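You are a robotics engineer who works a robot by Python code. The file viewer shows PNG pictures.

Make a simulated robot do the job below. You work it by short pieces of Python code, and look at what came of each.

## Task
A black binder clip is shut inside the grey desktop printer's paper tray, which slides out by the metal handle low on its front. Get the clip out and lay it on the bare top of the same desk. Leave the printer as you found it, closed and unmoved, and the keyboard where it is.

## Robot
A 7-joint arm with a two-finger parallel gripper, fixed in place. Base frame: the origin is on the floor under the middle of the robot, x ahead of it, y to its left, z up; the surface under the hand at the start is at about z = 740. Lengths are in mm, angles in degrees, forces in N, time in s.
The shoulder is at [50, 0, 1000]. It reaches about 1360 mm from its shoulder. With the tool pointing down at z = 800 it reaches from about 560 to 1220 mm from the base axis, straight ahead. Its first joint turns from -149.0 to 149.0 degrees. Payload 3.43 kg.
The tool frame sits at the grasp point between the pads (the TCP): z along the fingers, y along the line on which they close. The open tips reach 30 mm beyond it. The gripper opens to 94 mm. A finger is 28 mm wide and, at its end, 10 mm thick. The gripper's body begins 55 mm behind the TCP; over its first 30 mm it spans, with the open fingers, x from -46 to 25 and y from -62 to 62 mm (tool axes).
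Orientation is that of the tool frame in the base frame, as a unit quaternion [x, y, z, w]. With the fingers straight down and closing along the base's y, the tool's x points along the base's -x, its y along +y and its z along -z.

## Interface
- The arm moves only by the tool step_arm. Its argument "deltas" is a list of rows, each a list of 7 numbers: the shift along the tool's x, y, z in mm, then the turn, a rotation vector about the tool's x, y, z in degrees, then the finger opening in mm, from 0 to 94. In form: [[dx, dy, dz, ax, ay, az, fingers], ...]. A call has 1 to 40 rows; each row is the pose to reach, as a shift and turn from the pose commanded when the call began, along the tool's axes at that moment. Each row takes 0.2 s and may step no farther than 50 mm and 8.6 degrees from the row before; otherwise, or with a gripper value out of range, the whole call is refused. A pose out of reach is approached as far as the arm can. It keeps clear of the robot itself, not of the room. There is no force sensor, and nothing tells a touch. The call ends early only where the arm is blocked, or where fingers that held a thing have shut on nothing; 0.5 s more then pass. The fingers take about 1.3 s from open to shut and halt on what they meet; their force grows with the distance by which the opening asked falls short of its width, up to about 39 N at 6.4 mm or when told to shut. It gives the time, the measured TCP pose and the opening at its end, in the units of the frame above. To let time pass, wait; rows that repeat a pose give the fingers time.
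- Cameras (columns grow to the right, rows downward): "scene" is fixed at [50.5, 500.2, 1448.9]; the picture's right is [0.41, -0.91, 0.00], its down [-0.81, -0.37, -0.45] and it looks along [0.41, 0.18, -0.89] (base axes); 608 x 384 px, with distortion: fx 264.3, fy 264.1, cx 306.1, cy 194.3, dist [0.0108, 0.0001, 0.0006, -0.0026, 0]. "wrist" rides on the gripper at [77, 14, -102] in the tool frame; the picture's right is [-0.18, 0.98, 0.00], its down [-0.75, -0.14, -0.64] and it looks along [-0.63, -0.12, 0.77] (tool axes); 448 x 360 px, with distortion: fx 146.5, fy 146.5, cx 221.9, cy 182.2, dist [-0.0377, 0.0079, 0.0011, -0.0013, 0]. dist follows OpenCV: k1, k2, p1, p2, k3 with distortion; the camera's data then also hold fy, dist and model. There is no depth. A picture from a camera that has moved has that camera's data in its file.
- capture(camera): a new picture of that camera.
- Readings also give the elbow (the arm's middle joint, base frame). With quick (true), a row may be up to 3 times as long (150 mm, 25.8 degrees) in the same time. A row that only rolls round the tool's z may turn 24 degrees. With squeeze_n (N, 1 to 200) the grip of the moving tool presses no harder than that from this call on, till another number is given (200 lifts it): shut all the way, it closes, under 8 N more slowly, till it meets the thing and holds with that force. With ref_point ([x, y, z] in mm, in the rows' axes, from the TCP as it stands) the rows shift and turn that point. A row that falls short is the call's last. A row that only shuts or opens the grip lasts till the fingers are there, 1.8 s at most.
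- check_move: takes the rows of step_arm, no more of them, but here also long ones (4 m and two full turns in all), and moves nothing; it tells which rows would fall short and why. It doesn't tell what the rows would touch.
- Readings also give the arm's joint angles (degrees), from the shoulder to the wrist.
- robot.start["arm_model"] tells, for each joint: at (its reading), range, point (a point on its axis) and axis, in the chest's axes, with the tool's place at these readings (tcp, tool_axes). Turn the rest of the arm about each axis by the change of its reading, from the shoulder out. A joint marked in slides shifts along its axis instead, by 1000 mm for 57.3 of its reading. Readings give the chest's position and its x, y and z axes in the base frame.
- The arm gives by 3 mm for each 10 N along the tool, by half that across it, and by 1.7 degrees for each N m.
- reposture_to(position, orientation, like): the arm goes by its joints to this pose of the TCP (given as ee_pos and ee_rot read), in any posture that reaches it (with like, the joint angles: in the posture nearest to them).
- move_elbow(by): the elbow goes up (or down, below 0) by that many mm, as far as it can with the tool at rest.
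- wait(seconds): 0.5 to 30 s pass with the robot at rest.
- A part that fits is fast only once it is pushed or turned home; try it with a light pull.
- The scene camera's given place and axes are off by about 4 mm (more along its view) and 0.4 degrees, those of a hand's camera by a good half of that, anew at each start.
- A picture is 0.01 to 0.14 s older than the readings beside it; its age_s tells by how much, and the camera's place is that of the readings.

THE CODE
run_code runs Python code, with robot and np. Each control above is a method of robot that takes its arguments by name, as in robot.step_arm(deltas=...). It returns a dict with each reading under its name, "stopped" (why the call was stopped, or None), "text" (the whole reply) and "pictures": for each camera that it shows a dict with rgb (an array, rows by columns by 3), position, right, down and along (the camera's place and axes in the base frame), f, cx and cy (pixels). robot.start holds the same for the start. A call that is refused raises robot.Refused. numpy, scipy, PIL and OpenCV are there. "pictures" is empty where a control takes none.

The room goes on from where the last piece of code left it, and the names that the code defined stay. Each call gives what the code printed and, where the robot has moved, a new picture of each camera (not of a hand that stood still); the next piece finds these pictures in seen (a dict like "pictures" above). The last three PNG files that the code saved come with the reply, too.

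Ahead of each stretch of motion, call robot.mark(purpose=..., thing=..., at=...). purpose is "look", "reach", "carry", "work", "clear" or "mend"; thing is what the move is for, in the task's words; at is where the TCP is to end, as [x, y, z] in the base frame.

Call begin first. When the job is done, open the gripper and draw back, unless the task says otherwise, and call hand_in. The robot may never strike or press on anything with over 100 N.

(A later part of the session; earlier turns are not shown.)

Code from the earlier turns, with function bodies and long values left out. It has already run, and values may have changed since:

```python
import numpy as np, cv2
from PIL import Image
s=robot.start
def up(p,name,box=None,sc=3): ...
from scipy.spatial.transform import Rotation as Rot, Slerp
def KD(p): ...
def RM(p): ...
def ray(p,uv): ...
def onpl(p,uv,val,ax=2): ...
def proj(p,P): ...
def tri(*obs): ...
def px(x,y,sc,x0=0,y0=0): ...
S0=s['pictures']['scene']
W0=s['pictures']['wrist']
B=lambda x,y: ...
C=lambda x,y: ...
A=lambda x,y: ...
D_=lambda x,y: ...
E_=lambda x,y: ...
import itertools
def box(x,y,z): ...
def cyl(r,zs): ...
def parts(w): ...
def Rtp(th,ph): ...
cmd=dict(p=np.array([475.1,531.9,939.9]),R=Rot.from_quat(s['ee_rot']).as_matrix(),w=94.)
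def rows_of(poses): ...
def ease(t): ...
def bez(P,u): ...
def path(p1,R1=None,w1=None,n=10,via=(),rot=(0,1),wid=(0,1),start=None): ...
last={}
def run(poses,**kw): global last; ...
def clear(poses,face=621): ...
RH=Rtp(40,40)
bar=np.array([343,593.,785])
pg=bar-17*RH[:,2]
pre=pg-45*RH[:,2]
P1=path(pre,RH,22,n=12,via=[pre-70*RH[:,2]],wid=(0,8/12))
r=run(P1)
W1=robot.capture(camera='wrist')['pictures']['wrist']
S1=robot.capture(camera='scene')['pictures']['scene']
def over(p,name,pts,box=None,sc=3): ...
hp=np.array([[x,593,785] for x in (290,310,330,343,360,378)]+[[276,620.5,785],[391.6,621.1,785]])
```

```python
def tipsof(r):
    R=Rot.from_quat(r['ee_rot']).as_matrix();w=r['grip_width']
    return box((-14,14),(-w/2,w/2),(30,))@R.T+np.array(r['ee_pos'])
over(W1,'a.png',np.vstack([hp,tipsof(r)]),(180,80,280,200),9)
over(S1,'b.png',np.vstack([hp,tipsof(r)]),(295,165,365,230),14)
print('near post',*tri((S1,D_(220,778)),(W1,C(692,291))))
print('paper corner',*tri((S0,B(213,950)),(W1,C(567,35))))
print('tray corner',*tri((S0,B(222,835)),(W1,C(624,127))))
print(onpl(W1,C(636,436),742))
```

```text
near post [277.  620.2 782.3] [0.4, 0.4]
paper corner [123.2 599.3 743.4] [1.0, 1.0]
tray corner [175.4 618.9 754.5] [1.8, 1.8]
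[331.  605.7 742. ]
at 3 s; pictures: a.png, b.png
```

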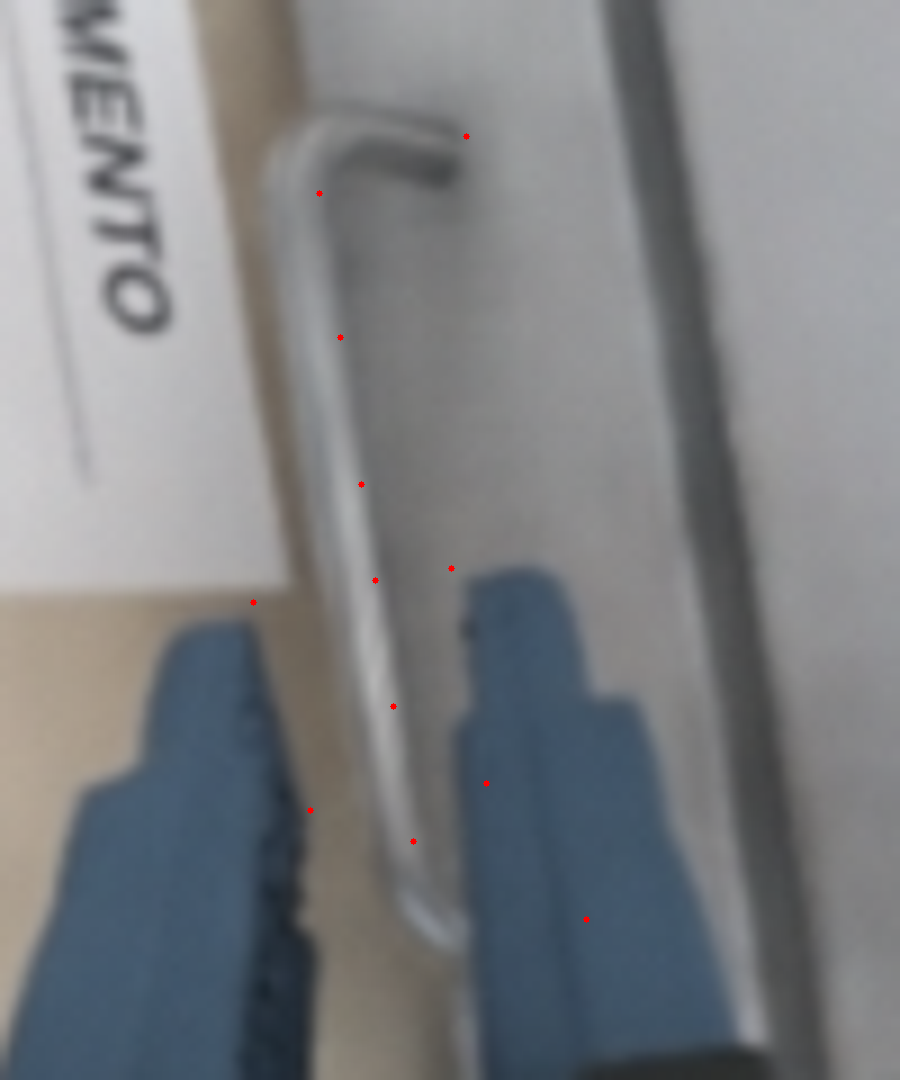

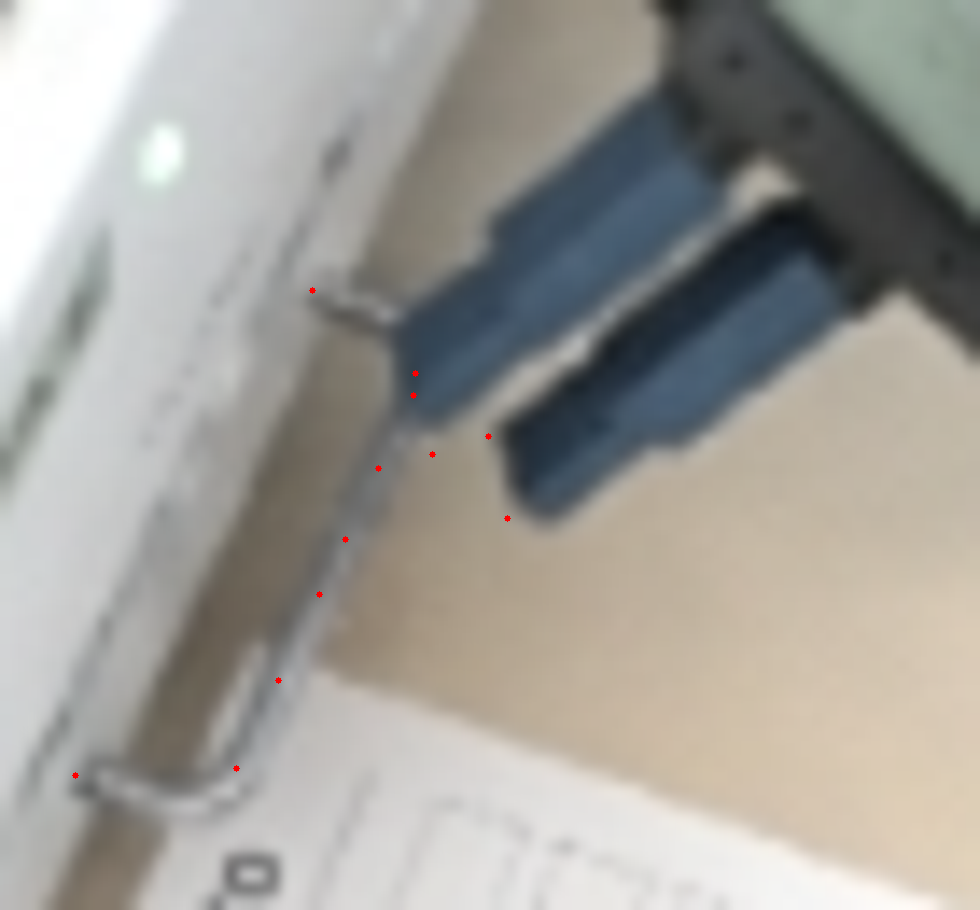

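```python
bar=np.array([343,591.5,782]);pg=bar-17*RH[:,2]
robot.mark(purpose="reach",thing="the paper tray's metal handle",at=[round(float(v),1) for v in pg])
P2=path(pg,RH,22,n=6,via=[pg-30*RH[:,2]])
P2=[(p,R,22 if i<2 else 18) for i,(p,R,w) in enumerate(P2)]+[(pg,RH,0)]
r=run(P2)
def shots():
    return robot.capture(camera='wrist')['pictures']['wrist'],robot.capture(camera='scene')['pictures']['scene']
W2,S2=shots()
up(W2,'a.png',(130,30,330,230),5);up(S2,'b.png',(240,120,440,300),5)
```

```text
stopped None t 5.0 pos [355.0, 582.9, 792.7] err [ 1.1 -0.2  0.7] rot err [ 0.2 -0.3  0.1] grip 8.6 q [-48.3, 82.1, 4.5, 4.5, 53.7, -88.7, 28.3]
at 5 s; pictures: scene, wrist, a.png, b.png
```

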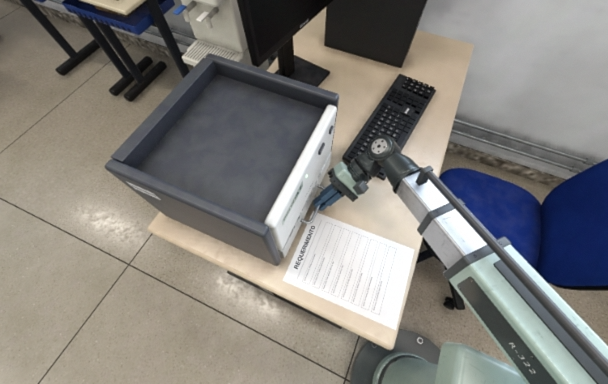

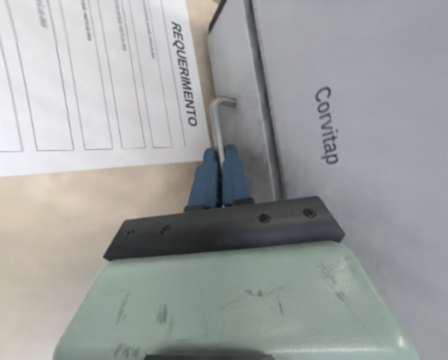

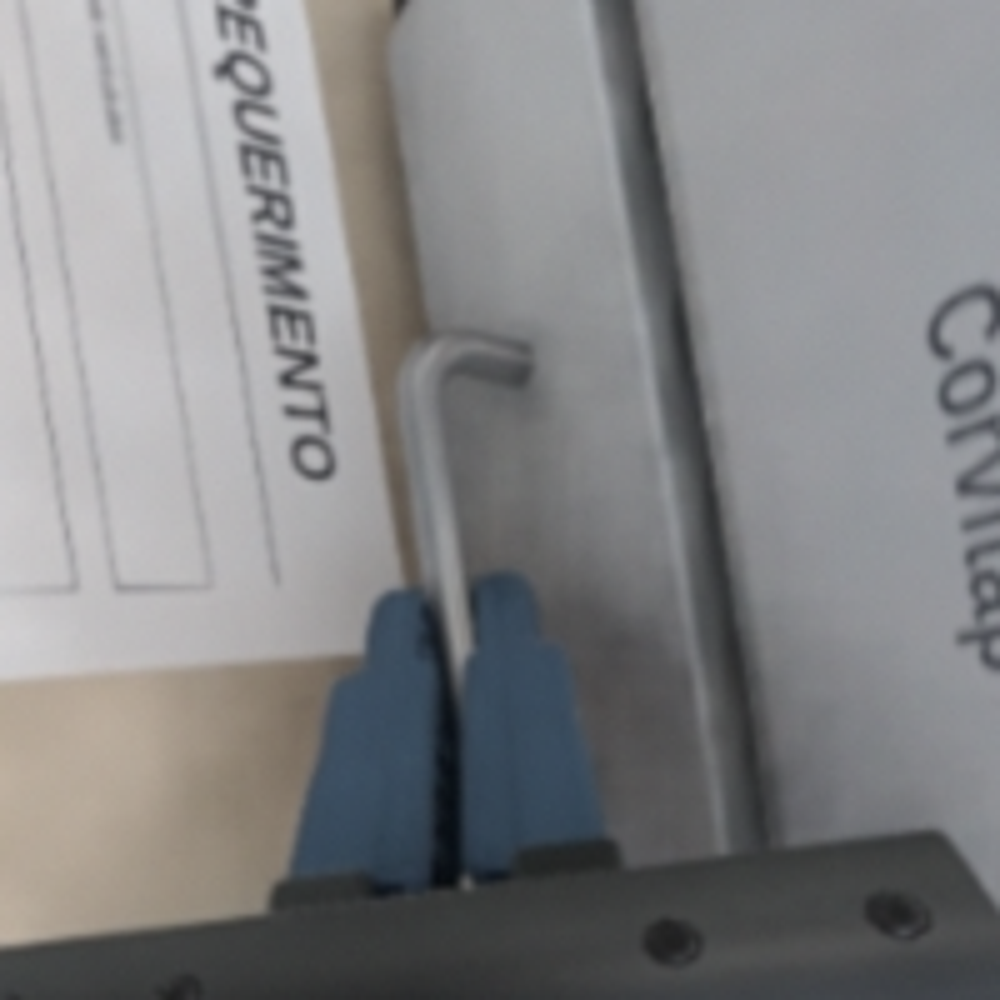

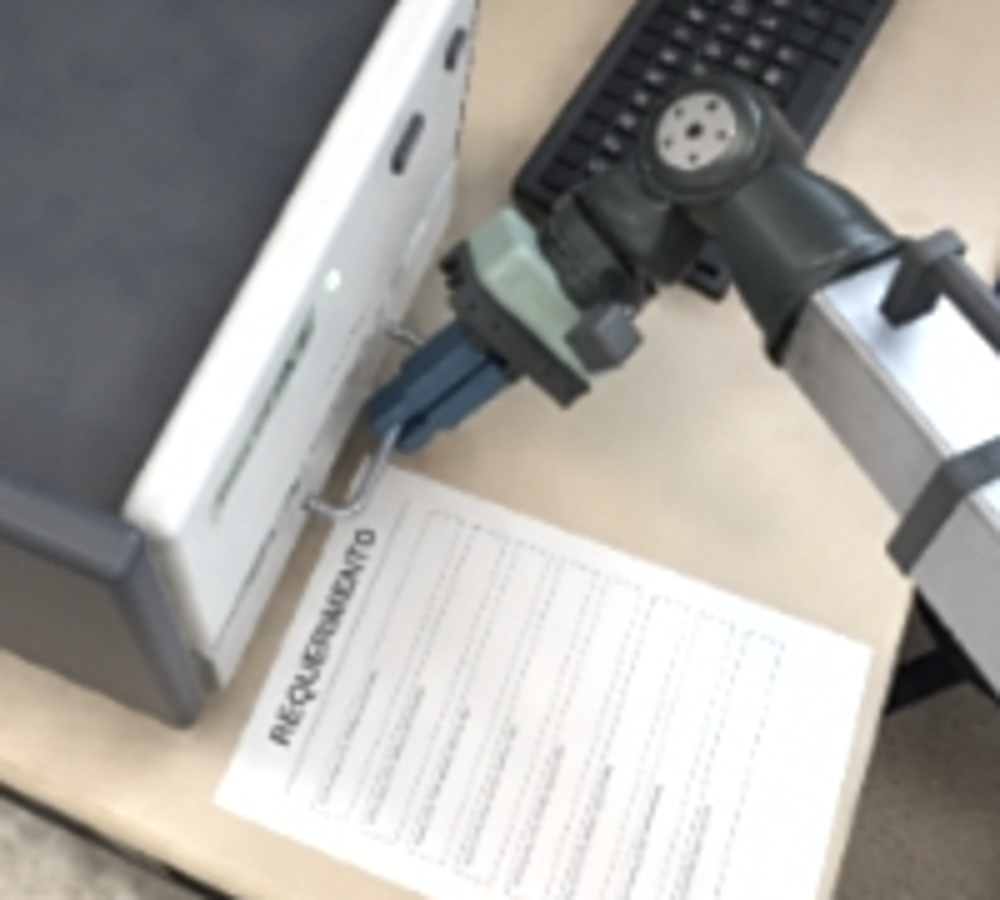

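```python
t1=pg+[0.3,-130,0]
robot.mark(purpose="work",thing="the paper tray, pulled out by its handle",at=[round(float(v),1) for v in t1])
r=run(path(t1,n=11))
W3,S3=shots()
up(W3,'a.png',None,3);up(S3,'b.png',(240,120,440,300),5)
def shift(a,b,box):
    x0,y0,x1,y1=box
    g=lambda p:cv2.cvtColor(p['rgb'].astype(np.uint8),cv2.COLOR_RGB2GRAY).astype(np.float32)[y0:y1,x0:x1]
    M=np.eye(2,3,dtype=np.float32)
    c,M=cv2.findTransformECC(g(a),g(b),M,cv2.MOTION_TRANSLATION,(3,100,1e-6));return [round(float(v),2) for v in M[:,2]]
def moved(S): print('printer px shifts',[shift(S0,S,b) for b in [(95,145,135,185),(195,45,235,75),(255,205,275,262)]],shift(S1,S,(315,82,345,112)))
moved(S3)
```

```text
stopped None t 7.5 pos [355.6, 454.1, 792.7] err [1.4 1.  0.7] rot err [ 0.2 -0.3  0.2] grip 8.6 q [-39.3, 80.8, 1.9, 1.9, 52.2, -95.1, 21.9]
printer px shifts [[-0.0, -0.01], [0.03, 0.0], [-0.07, 0.12]] [0.0, 0.01]
at 8 s; pictures: scene, wrist, a.png, b.png
```

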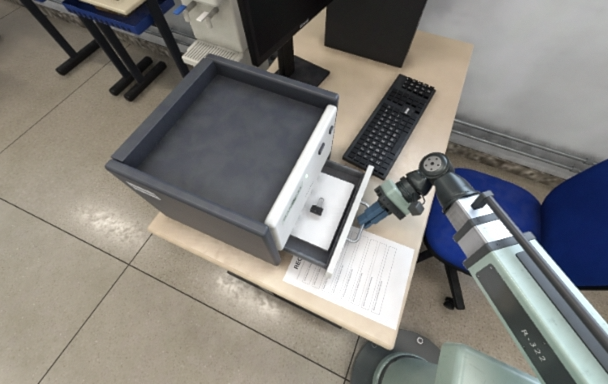

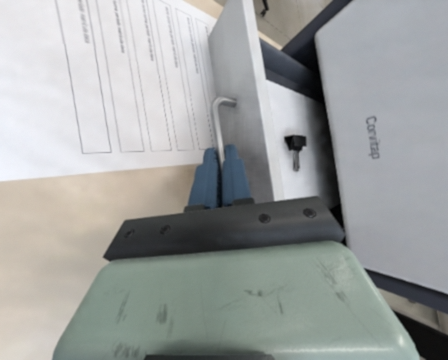

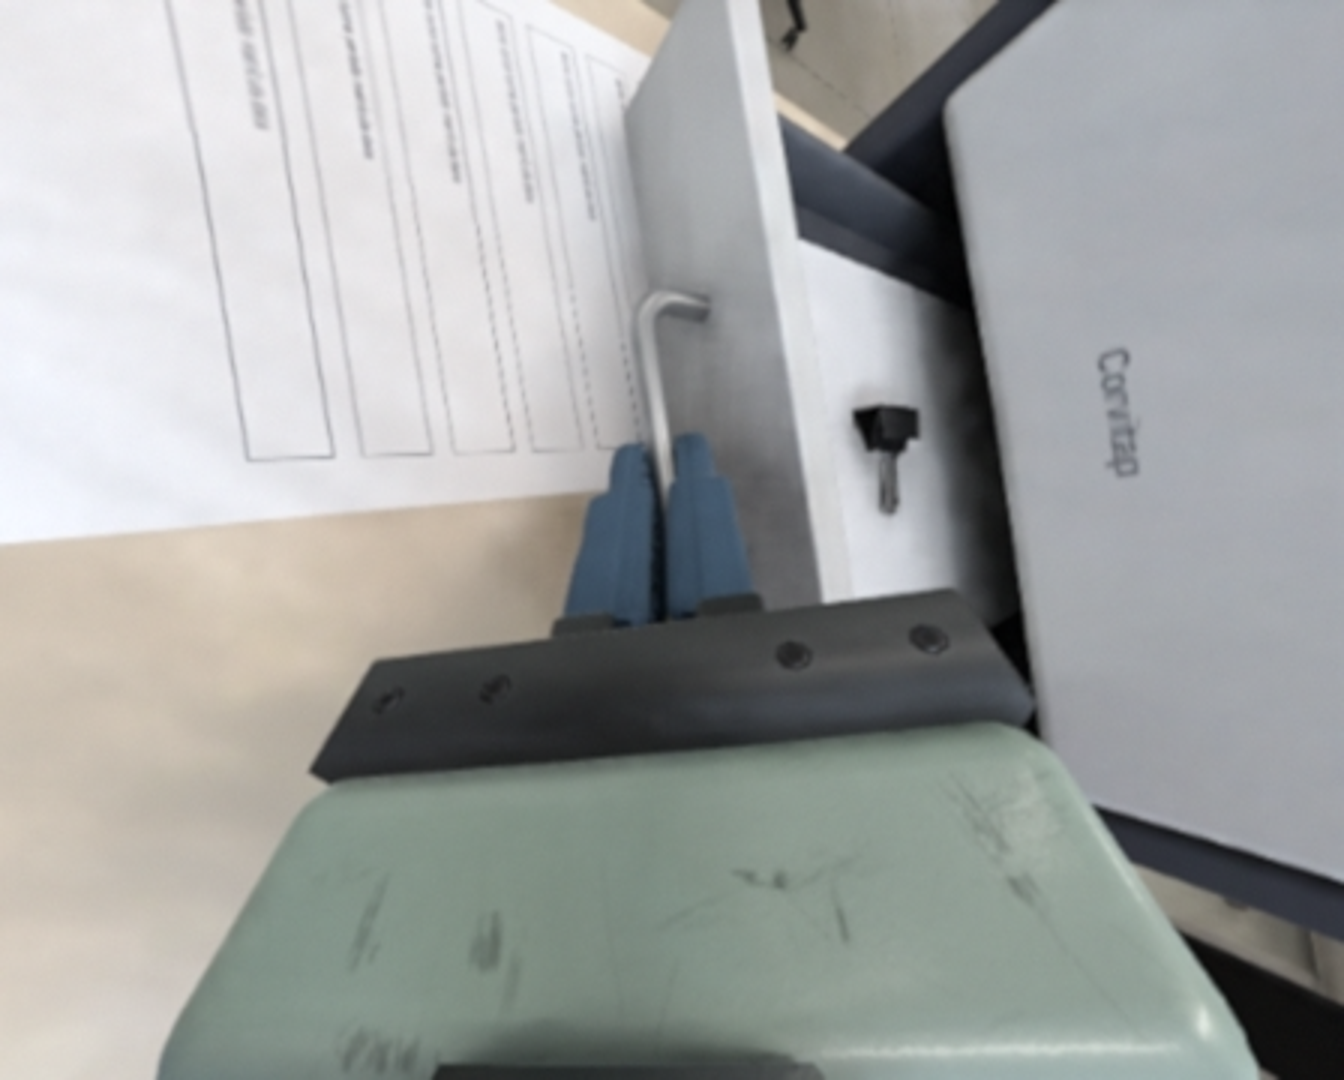

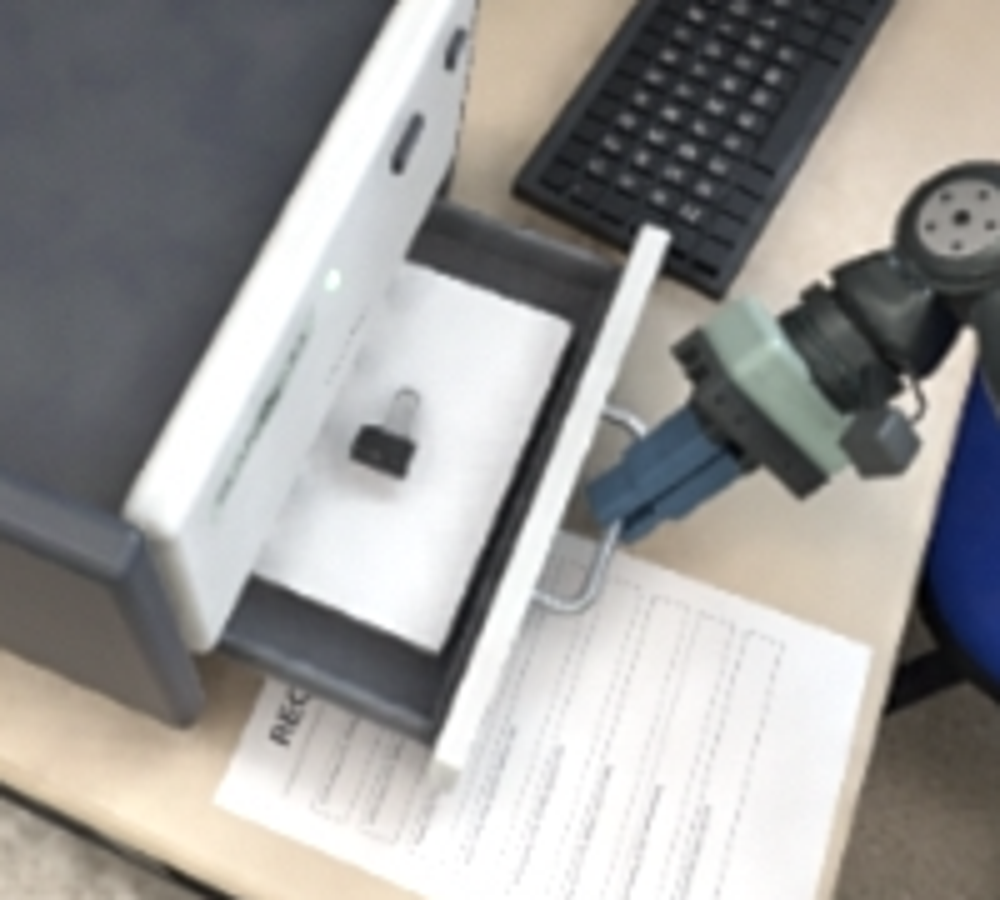

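```python
up(W3,'a.png',(270,120,320,180),16);up(S3,'b.png',(300,188,335,223),24)
B2=lambda x,y:px(x,y,5,240,120)
print('clip body',*tri((S3,B2(383,451)),(W3,C(886,427))))
print('clip wire end',*tri((S3,B2(409,391)),(W3,C(889,512))))
for z in (755,760,765,770):
    print(z,[onpl(S3,B2(*a),z) for a in [(573,324),(438,652),(407,263),(254,573)]],[onpl(W3,C(*a),z) for a in [(800,238),(940,297)]])
for z in (812,818):
    print(z,[onpl(S3,B2(*a),z) for a in [(645,226),(670,235),(433,758),(457,768)]],[onpl(W3,C(*a),z) for a in [(727,0),(820,598),(758,0),(851,595)]])
```

```text
clip body [320.2 592.1 785.8] [0.4, 0.4]
clip wire end [361.3 593.9 780.4] [1.0, 1.0]
755 [array([455.9, 525.7, 755. ]), array([238.8, 523.9, 755. ]), array([454.1, 632.8, 755. ]), array([237.8, 631.9, 755. ])] [array([204.8, 591.8, 755. ]), array([202.2, 754.5, 755. ])]
760 [array([453. , 525.5, 760. ]), array([237.4, 523.7, 760. ]), array([451.2, 631.9, 760. ]), array([236.4, 631. , 760. ])] [array([210.4, 584.5, 760. ]), array([207.9, 741.5, 760. ])]
765 [array([450.1, 525.3, 765. ]), array([236.1, 523.5, 765. ]), array([448.3, 630.9, 765. ]), array([235.1, 630. , 765. ])] [array([215.9, 577.2, 765. ]), array([213.5, 728.5, 765. ])]
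770 [array([447.1, 525.1, 770. ]), array([234.7, 523.4, 770. ]), array([445.4, 629.9, 770. ]), array([233.7, 629.1, 770. ])] [array([221.5, 570. , 770. ]), array([219.2, 715.5, 770. ])]
812 [array([499.9, 507.6, 812. ]), array([499.9, 492.8, 812. ]), array([175.8, 504.9, 812. ]), array([176.2, 492.9, 812. ])] [array([195. , 491.2, 812. ]), array([384.7, 491.9, 812. ]), array([185.2, 506.9, 812. ]), array([386.4, 507.4, 812. ])]
818 [array([495.6, 507.6, 818. ]), array([495.7, 492.8, 818. ]), array([174.6, 504.9, 818. ]), array([175., 493., 818.])] [array([206.8, 483.6, 818. ]), array([383.2, 484.4, 818. ]), array([197.7, 498.3, 818. ]), array([384.9, 498.7, 818. ])]
at 8 s; pictures: a.png, b.png
```

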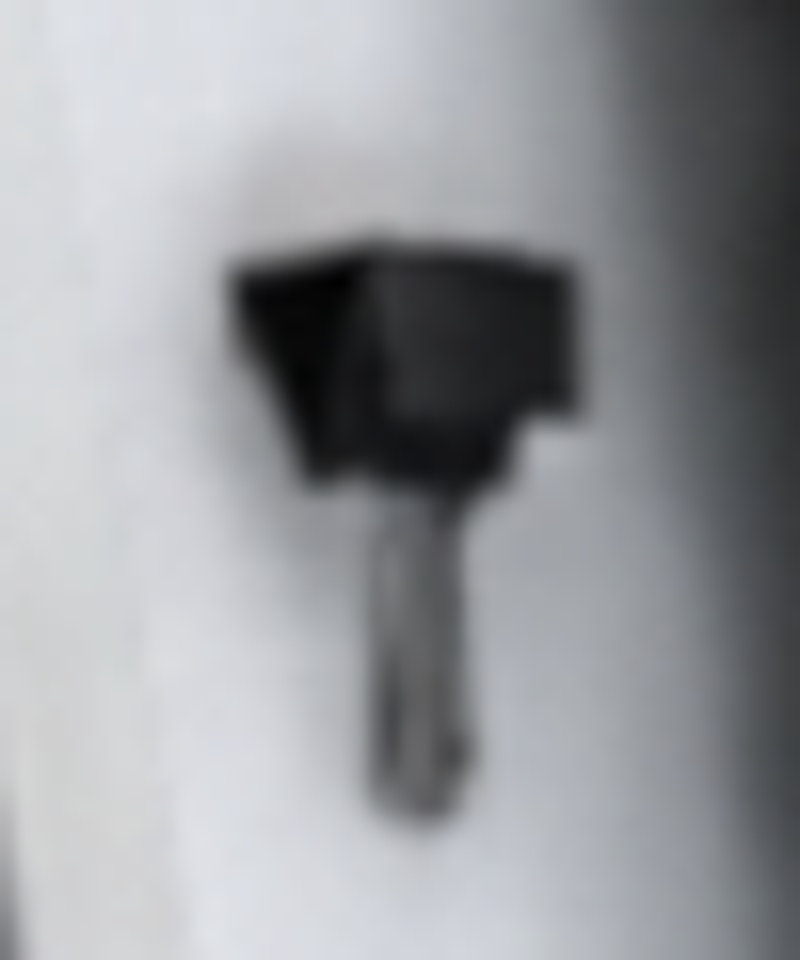

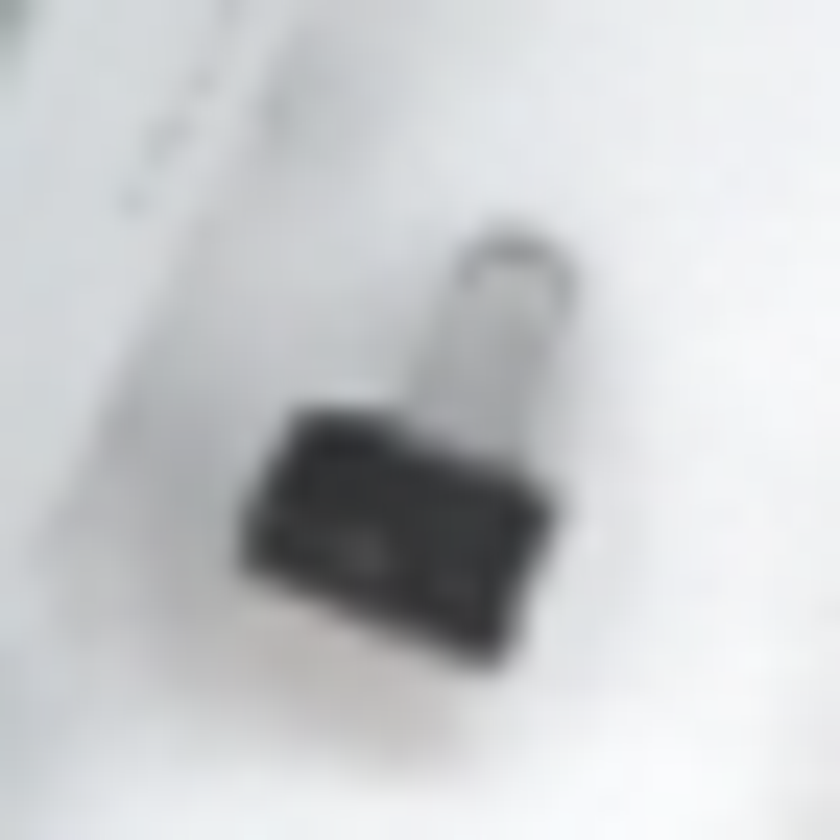

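```python
t2=pg+[0.6,-170,0]
robot.mark(purpose="work",thing="the paper tray, pulled out by its handle",at=[round(float(v),1) for v in t2])
r=run(path(t2,n=5))
W4,S4=shots()
up(W4,'a.png',(260,120,330,190),14);up(S4,'b.png',(312,193,347,228),24);up(S4,'c.png',(260,60,500,320),4)
moved(S4)
```

```text
stopped None t 8.9 pos [355.7, 413.9, 791.0] err [ 1.2  0.8 -1. ] rot err [ 0.2 -0.3  0.2] grip 8.6 q [-36.0, 80.4, 1.3, 1.3, 51.4, -97.4, 19.5]
printer px shifts [[-0.02, 0.01], [-0.04, 0.02], [-0.1, 0.12]] [0.01, 0.02]
at 9 s; pictures: scene, wrist, a.png, b.png, c.png
```

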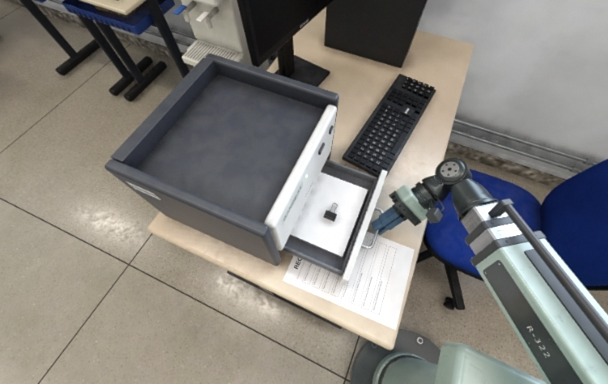

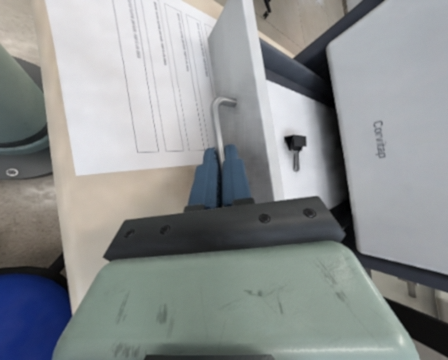

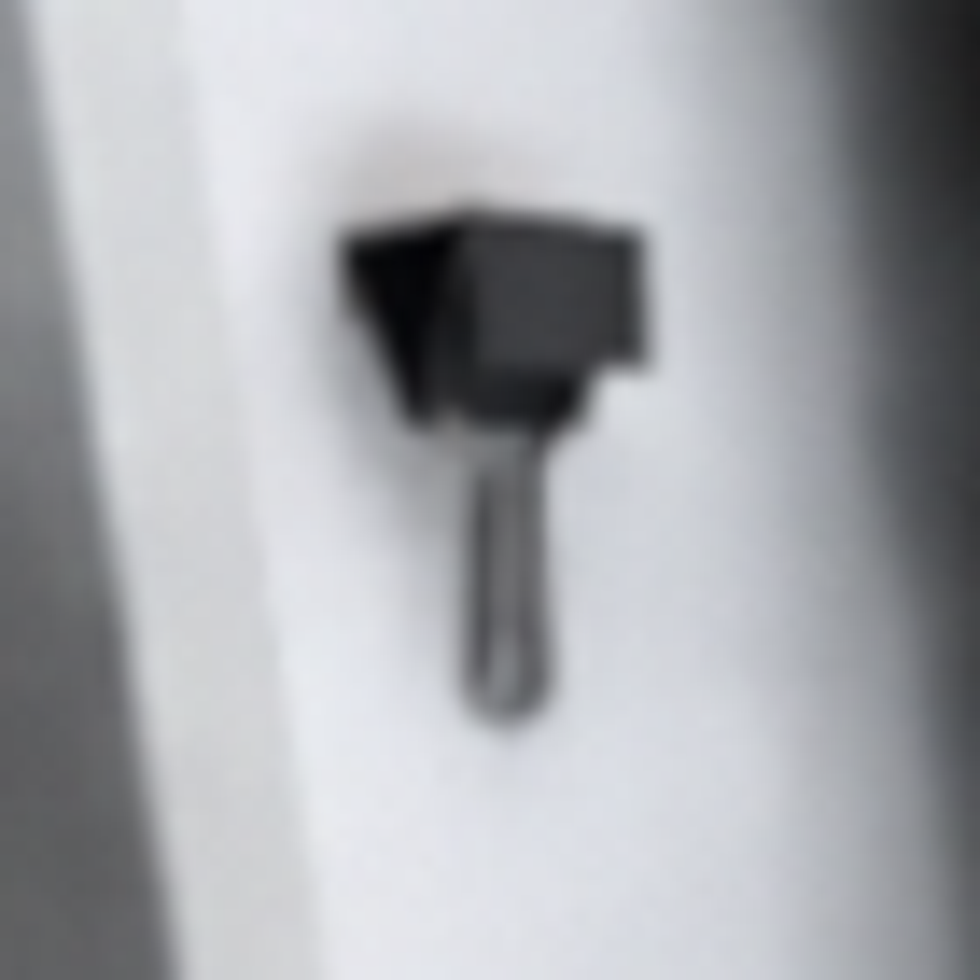

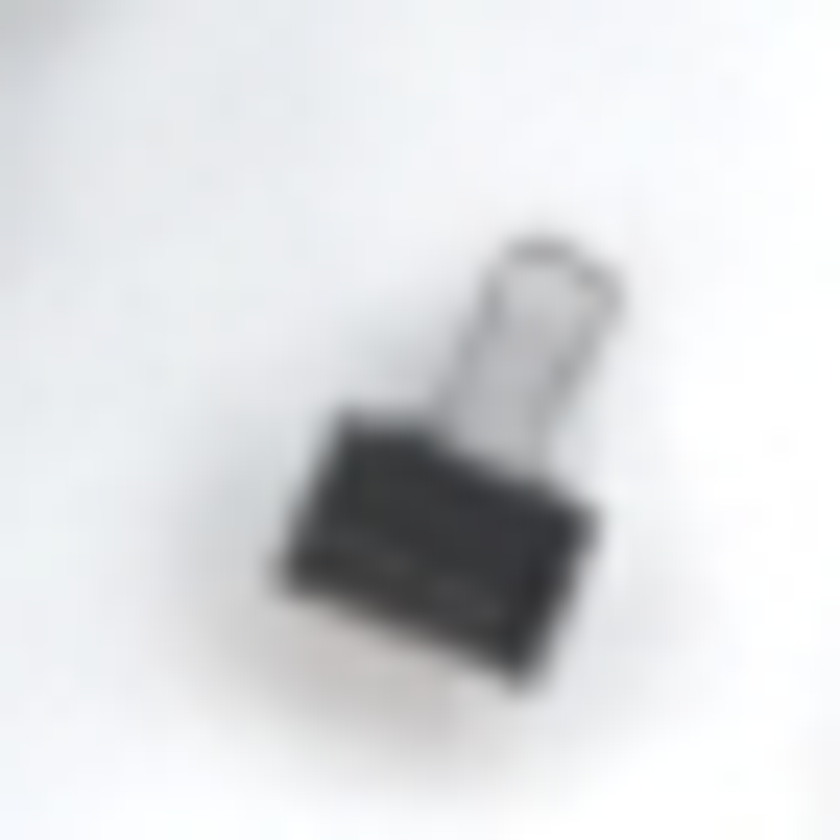

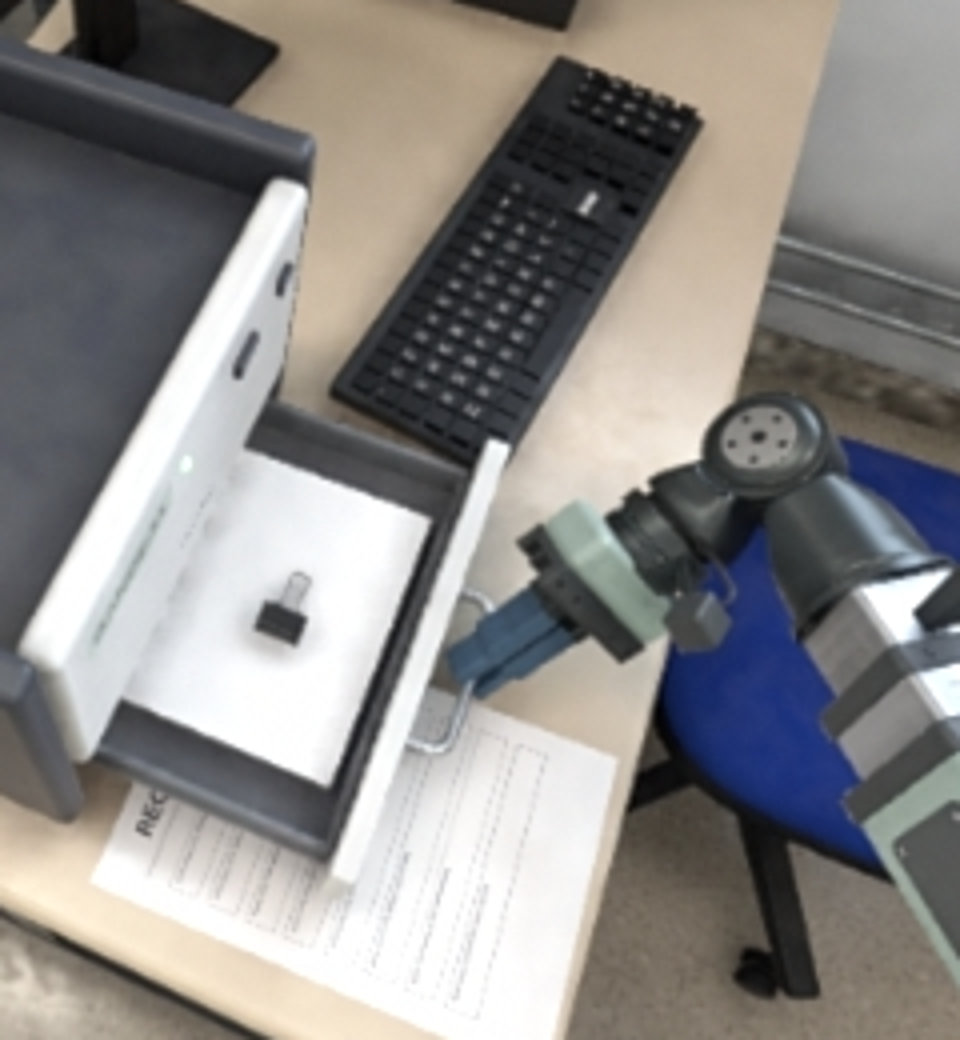

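```python
Wc=lambda x,y:px(x,y,14,260,120);Sc=lambda x,y:px(x,y,24,312,193);S_=lambda x,y:px(x,y,4,260,60)
print('back bottom -y',*tri((S4,Sc(535,698)),(W4,Wc(338,238))))
print('wire end',*tri((S4,Sc(568,252)),(W4,Wc(508,718))))
print('centre',*tri((S4,Sc(438,552)),(W4,Wc(500,312))))
for z in (776,782): print(z,[onpl(S4,Sc(*a),z) for a in [(275,585),(535,698),(340,408),(603,515),(568,252)]])
for z in (772,776,780): print(z,[onpl(S4,S_(*a),z) for a in [(432,520),(330,787),(124,697)]],[onpl(W3,C(*a),z) for a in [(800,238),(940,297)]],onpl(W4,Wc(338,238),z),onpl(W4,Wc(412,428),z))
print('button',[onpl(W0,C(*a),614,1) for a in [(1120,153),(1170,0),(1017,450)]],[onpl(S0,B(*a),616,1) for a in [(397,320),(418,268)]])
```

```text
back bottom -y [310.7 535.9 778.3] [0.8, 0.8]
wire end [362.1 552.6 779.8] [1.5, 1.5]
centre [319.7 551.9 785.2] [0.8, 0.8]
776 [array([312.9, 568.4, 776. ]), array([312.4, 536.4, 776. ]), array([336.2, 570. , 776. ]), array([336.3, 537.5, 776. ]), array([365.5, 553.3, 776. ])]
782 [array([310.5, 567.8, 782. ]), array([310. , 536.1, 782. ]), array([333.6, 569.4, 782. ]), array([333.7, 537.2, 782. ]), array([362.6, 552.9, 782. ])]
772 [array([445.7, 483.8, 772. ]), array([234.7, 482.1, 772. ]), array([234.2, 628.5, 772. ])] [array([223.7, 567. , 772. ]), array([221.4, 710.4, 772. ])] [307.3 545.3 772. ] [327.8 554.  772. ]
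776 [array([443.4, 483.9, 776. ]), array([233.6, 482.3, 776. ]), array([233.2, 627.8, 776. ])] [array([228.2, 561.2, 776. ]), array([226., 700., 776.])] [309.1 538.8 776. ] [329.  547.3 776. ]
780 [array([441.1, 484. , 780. ]), array([232.5, 482.4, 780. ]), array([232.1, 627. , 780. ])] [array([232.7, 555.4, 780. ]), array([230.5, 689.6, 780. ])] [310.9 532.3 780. ] [330.1 540.5 780. ]
button [array([406.8, 614. , 956.6]), array([392.4, 614. , 955.5]), array([456.1, 614. , 956.5])] [array([376. , 616. , 962.7]), array([398.8, 616. , 973.1])]
at 9 s; pictures: none, as the robot has not moved
```

```python
def gbox(x,y,z,st=5): return np.array(list(itertools.product(*[np.linspace(a,b,max(2,int(abs(b-a)/st)+1)) for a,b in (x,y,z)])))
_fix=np.vstack([gbox((-25,25),(-50,50),(-77,-55),10),gbox((-46,25),(-50,50),(-130,-72),10),gbox((62,100),(-4,32),(-125,-92),10),cyl(45,(-130,-150)),cyl(62,(-170,-200,-240))])
def cloud(w):
    f=np.vstack([gbox((-14,14),(w/2,w/2+10),(-3,30),3),gbox((-14,14),(w/2,w/2+15),(-55,-3))])
    return np.vstack([f,f*[1,-1,1],_fix])
def dbox(P,lo,hi):
    q=np.maximum(np.array(lo)-P,P-np.array(hi));return float((np.linalg.norm(np.maximum(q,0),axis=1)+np.minimum(q.max(1),0)).min())
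def clr(poses,out,extra=None):
    O=dict(prn=((148,620,740),(525,990,1002)),btn=((365,611,945),(470,622,980)),front=((175,620-out,750),(499,637-out,813)),side=((478,637-out,750),(499,622,808)),
      bar=((272,587.5-out,777.5),(397,596-out,786.5)),post=((386,590-out,777.5),(397,621-out,786.5)),stack=((230,652-out,750),(445,900,779)),kb=((505,440,740),(950,595,772)),desk=((90,300,700),(1295,1000,742)))
    for p,R,w in poses:
        c=cloud(w)
        if extra is not None:c=np.vstack([c,extra])
        P=c@R.T+p
        print(p,round(w),{k:round(dbox(P,*v)) for k,v in O.items()},'reach',round(np.linalg.norm(p-200*R[:,2]-[50,0,1000])))
RC=Rtp(3,0);clip=np.array([321.,552.3,786]);pc=clip-26.5*RC[:,2];prec=pc-38*RC[:,2]
st=dict(p=cmd['p'],R=cmd['R'],w=18)
P5=[(cmd['p'],RH,18)]+path(prec,RC,52,n=15,via=[t2-60*RH[:,2]+[0,0,10],[365,415,905],[321,548,900]],rot=(.15,1),wid=(.4,.8),start=st)
clr(P5,170)
print(robot.check_move(deltas=rows_of(P5+[(pc,RC,52)]))['text'])
```

```text
[354.5 413.1 792. ] 18 {'prn': 172, 'btn': 203, 'front': 2, 'side': 64, 'bar': 3, 'post': 17, 'stack': 34, 'kb': 90, 'desk': 13} reach 543
[356.2 411.9 794. ] 18 {'prn': 173, 'btn': 203, 'front': 3, 'side': 64, 'bar': 3, 'post': 18, 'stack': 35, 'kb': 91, 'desk': 15} reach 543
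[360.5 408.7 800. ] 18 {'prn': 176, 'btn': 203, 'front': 6, 'side': 67, 'bar': 1, 'post': 19, 'stack': 39, 'kb': 92, 'desk': 21} reach 544
[365.8 405.3 810.2] 18 {'prn': 180, 'btn': 202, 'front': 10, 'side': 74, 'bar': -1, 'post': 20, 'stack': 46, 'kb': 97, 'desk': 31} reach 544
[370.  404.1 824. ] 18 {'prn': 181, 'btn': 196, 'front': 11, 'side': 84, 'bar': 5, 'post': 23, 'stack': 53, 'kb': 106, 'desk': 45} reach 542
[371.3 407.9 840.2] 18 {'prn': 178, 'btn': 186, 'front': 14, 'side': 97, 'bar': 17, 'post': 27, 'stack': 61, 'kb': 119, 'desk': 61} reach 540
[368.6 418.8 856.7] 18 {'prn': 168, 'btn': 170, 'front': 22, 'side': 108, 'bar': 32, 'post': 38, 'stack': 67, 'kb': 133, 'desk': 77} reach 538
[362.  437.1 870.8] 24 {'prn': 148, 'btn': 147, 'front': 24, 'side': 119, 'bar': 46, 'post': 51, 'stack': 69, 'kb': 146, 'desk': 89} reach 540
[352.8 461.3 880.4] 29 {'prn': 123, 'btn': 119, 'front': 27, 'side': 127, 'bar': 60, 'post': 62, 'stack': 68, 'kb': 160, 'desk': 98} reach 547
[342.8 487.7 884.1] 35 {'prn': 95, 'btn': 89, 'front': 32, 'side': 134, 'bar': 74, 'post': 72, 'stack': 66, 'kb': 172, 'desk': 102} reach 559
[333.8 512.  882. ] 41 {'prn': 70, 'btn': 62, 'front': 39, 'side': 140, 'bar': 87, 'post': 82, 'stack': 64, 'kb': 178, 'desk': 101} reach 573
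[327.1 530.7 875.5] 46 {'prn': 49, 'btn': 42, 'front': 45, 'side': 143, 'bar': 94, 'post': 89, 'stack': 59, 'kb': 180, 'desk': 96} reach 586
[323.2 542.1 866.8] 52 {'prn': 35, 'btn': 27, 'front': 48, 'side': 144, 'bar': 96, 'post': 90, 'stack': 52, 'kb': 180, 'desk': 89} reach 596
[321.5 547.4 858.5] 52 {'prn': 27, 'btn': 21, 'front': 49, 'side': 144, 'bar': 96, 'post': 90, 'stack': 46, 'kb': 178, 'desk': 83} reach 602
[321.  548.8 852.5] 52 {'prn': 25, 'btn': 18, 'front': 48, 'side': 144, 'bar': 95, 'post': 88, 'stack': 41, 'kb': 177, 'desk': 78} reach 604
[321.  548.9 850.4] 52 {'prn': 24, 'btn': 17, 'front': 48, 'side': 143, 'bar': 94, 'post': 88, 'stack': 40, 'kb': 176, 'desk': 77} reach 605
every row is in reach
at 9 s; pictures: scene, wrist
```

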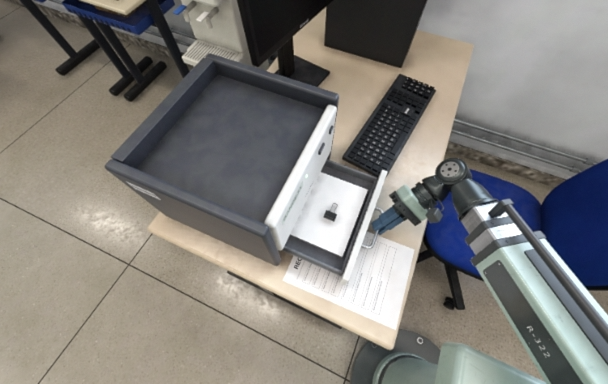

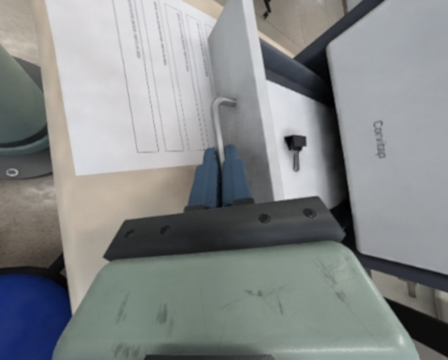

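```python
e=np.array([0.25,-np.sin(np.radians(40)),np.cos(np.radians(40))])
P5=[(cmd['p'],RH,19)]+path(prec,RC,52,n=15,via=[t2+35*e,t2+65*e,[350,445,905],[321,548,900]],rot=(.22,1),wid=(.4,.8),start=dict(st,w=19))
clr(P5,170)
print(robot.check_move(deltas=rows_of(P5+[(pc,RC,52)]))['text'])
```

```text
[354.5 413.1 792. ] 19 {'prn': 171, 'btn': 203, 'front': 1, 'side': 64, 'bar': 3, 'post': 17, 'stack': 33, 'kb': 90, 'desk': 13} reach 543
[355.  411.9 793.4] 19 {'prn': 173, 'btn': 203, 'front': 3, 'side': 65, 'bar': 3, 'post': 18, 'stack': 35, 'kb': 91, 'desk': 14} reach 542
[356.4 408.4 797.7] 19 {'prn': 176, 'btn': 204, 'front': 6, 'side': 68, 'bar': 3, 'post': 21, 'stack': 39, 'kb': 94, 'desk': 19} reach 541
[358.4 403.4 804.8] 19 {'prn': 181, 'btn': 206, 'front': 11, 'side': 74, 'bar': 3, 'post': 25, 'stack': 45, 'kb': 99, 'desk': 26} reach 538
[360.4 398.9 814.6] 19 {'prn': 186, 'btn': 206, 'front': 16, 'side': 83, 'bar': 5, 'post': 29, 'stack': 53, 'kb': 106, 'desk': 35} reach 536
[361.4 398.1 827.3] 19 {'prn': 187, 'btn': 201, 'front': 17, 'side': 94, 'bar': 12, 'post': 33, 'stack': 60, 'kb': 116, 'desk': 48} reach 531
[360.2 404.6 842.4] 19 {'prn': 181, 'btn': 189, 'front': 18, 'side': 104, 'bar': 21, 'post': 38, 'stack': 64, 'kb': 128, 'desk': 62} reach 528
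[356.3 420.5 858.4] 24 {'prn': 163, 'btn': 167, 'front': 24, 'side': 115, 'bar': 32, 'post': 46, 'stack': 67, 'kb': 141, 'desk': 77} reach 528
[349.7 445.  872.2] 30 {'prn': 138, 'btn': 138, 'front': 22, 'side': 124, 'bar': 46, 'post': 57, 'stack': 67, 'kb': 154, 'desk': 89} reach 535
[341.6 474.4 881.1] 36 {'prn': 107, 'btn': 104, 'front': 27, 'side': 133, 'bar': 64, 'post': 68, 'stack': 64, 'kb': 169, 'desk': 98} reach 548
[333.7 503.1 883.1] 41 {'prn': 78, 'btn': 72, 'front': 34, 'side': 141, 'bar': 81, 'post': 79, 'stack': 64, 'kb': 179, 'desk': 101} reach 565
[327.3 525.9 878.6] 46 {'prn': 54, 'btn': 46, 'front': 43, 'side': 144, 'bar': 92, 'post': 88, 'stack': 61, 'kb': 181, 'desk': 98} reach 581
[323.3 540.3 869.9] 52 {'prn': 37, 'btn': 30, 'front': 47, 'side': 145, 'bar': 96, 'post': 91, 'stack': 55, 'kb': 181, 'desk': 92} reach 594
[321.5 546.9 860.3] 52 {'prn': 28, 'btn': 21, 'front': 49, 'side': 145, 'bar': 97, 'post': 91, 'stack': 47, 'kb': 179, 'desk': 84} reach 601
[321.  548.8 853.1] 52 {'prn': 25, 'btn': 18, 'front': 48, 'side': 144, 'bar': 95, 'post': 89, 'stack': 42, 'kb': 177, 'desk': 79} reach 604
[321.  548.9 850.4] 52 {'prn': 24, 'btn': 17, 'front': 48, 'side': 143, 'bar': 94, 'post': 88, 'stack': 40, 'kb': 176, 'desk': 77} reach 605
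every row is in reach
at 9 s; pictures: scene, wrist
```

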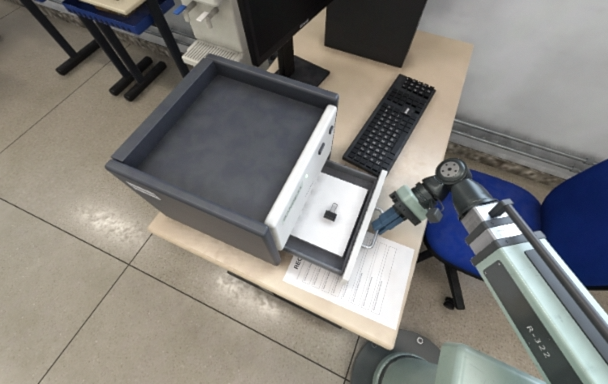

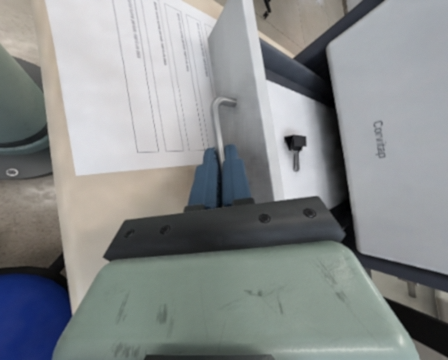

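```python
L=lambda p:[round(float(v),1) for v in p]
robot.mark(purpose="clear",thing="the paper tray's metal handle",at=L(t2))
r=run(P5[:1])
robot.mark(purpose="reach",thing="the black binder clip",at=L(pc))
r=run(P5[1:])
W5,S5=shots()
cp=np.array([[311,536.2,779],[311,568.2,779],[335,537,779],[335,569,779],[311,536.2,794],[311,568.2,794],[363,553,780]])
over(W5,'a.png',np.vstack([cp,tipsof(r)]),(160,100,290,220),8);up(S5,'b.png',(260,60,500,320),4)
moved(S5)
```

```text
stopped None t 9.9 pos [354.2, 413.0, 791.6] err [-0.3 -0.1 -0.4] rot err [0.  0.2 0.3] grip 18.4 q [-36.1, 80.3, 1.2, 1.2, 51.6, -97.6, 19.8]
stopped None t 13.2 pos [322.4, 549.6, 849.8] err [ 1.4  0.7 -0.6] rot err [-0.1  0.  -0.2] grip 52.4 q [-63.2, 94.7, 3.0, 3.0, 1.3, -92.0, 63.5]
printer px shifts [[-0.02, -0.01], [-0.04, 0.01], [-0.02, -0.07]] [0.02, 0.01]
at 13 s; pictures: scene, wrist, a.png, b.png
```

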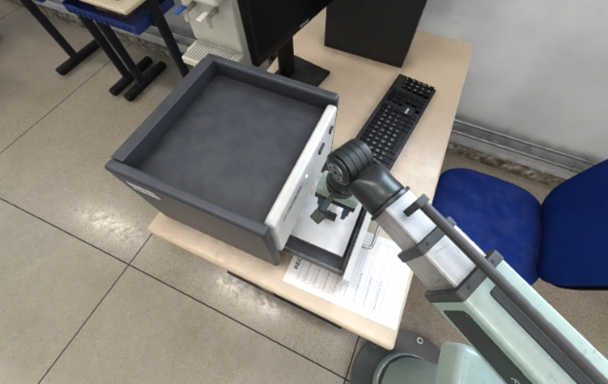

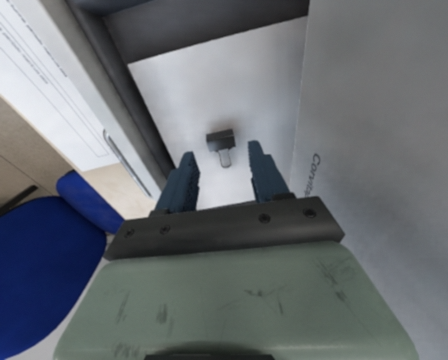

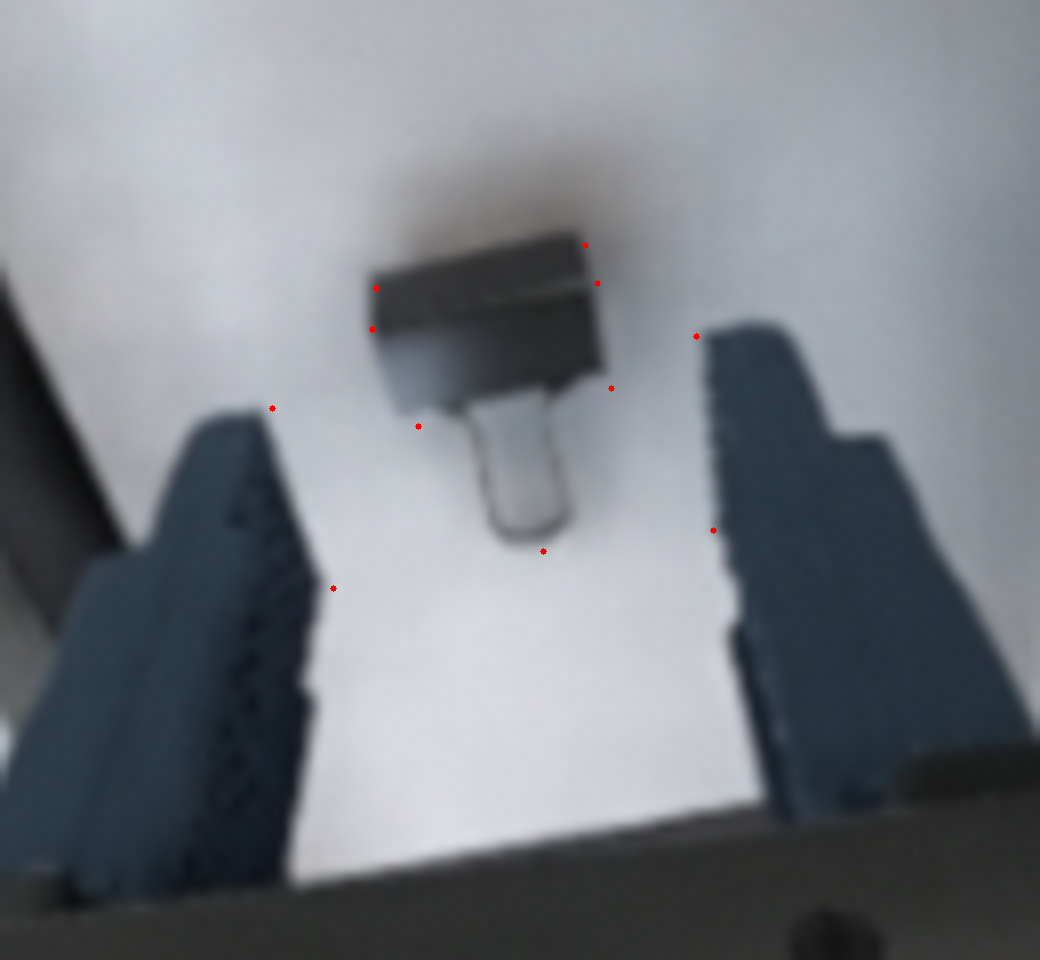

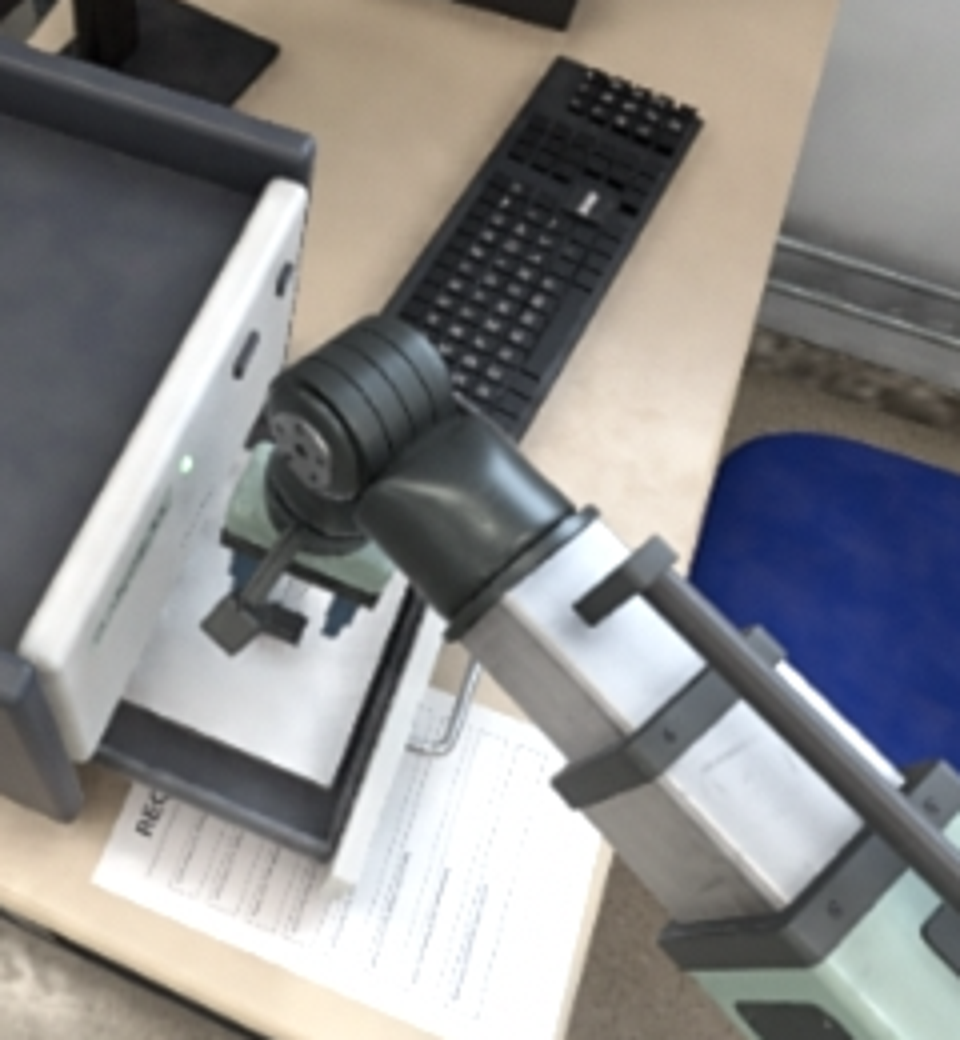

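```python
W5c=lambda x,y:px(x,y,8,160,100)
print('back bottom -y',*tri((W5,W5c(369,274)),(W4,Wc(338,238))))
print('back top -y',*tri((W5,W5c(371,331)),(W4,Wc(470,205))))
print('back top +y',*tri((W5,W5c(593,282)),(W4,Wc(642,228))))
print('wire',*tri((W5,W5c(530,543)),(W4,Wc(508,718))))
print('stack corner',*tri((W5,(127.5,64)),(S4,S_(330,787))))
print([onpl(W5,W5c(*a),778) for a in [(369,274),(580,231)]])
clr([(pc,RC,52)],170)
```

```text
back bottom -y [309.6 535.7 777.7] [0.4, 0.4]
back top -y [311.8 535.6 792.3] [0.2, 0.2]
back top +y [311.4 567.8 792.6] [0.1, 0.1]
wire [360.8 551.  779.8] [0.1, 0.1]
stack corner [231.2 483.2 781.3] [1.2, 1.2]
[array([309.1, 535.6, 778. ]), array([309.2, 567.8, 778. ])]
[321.  550.9 812.5] 52 {'prn': 16, 'btn': 17, 'front': 43, 'side': 133, 'bar': 88, 'post': 82, 'stack': 2, 'kb': 170, 'desk': 39} reach 605
at 13 s; pictures: none, as the robot has not moved
```

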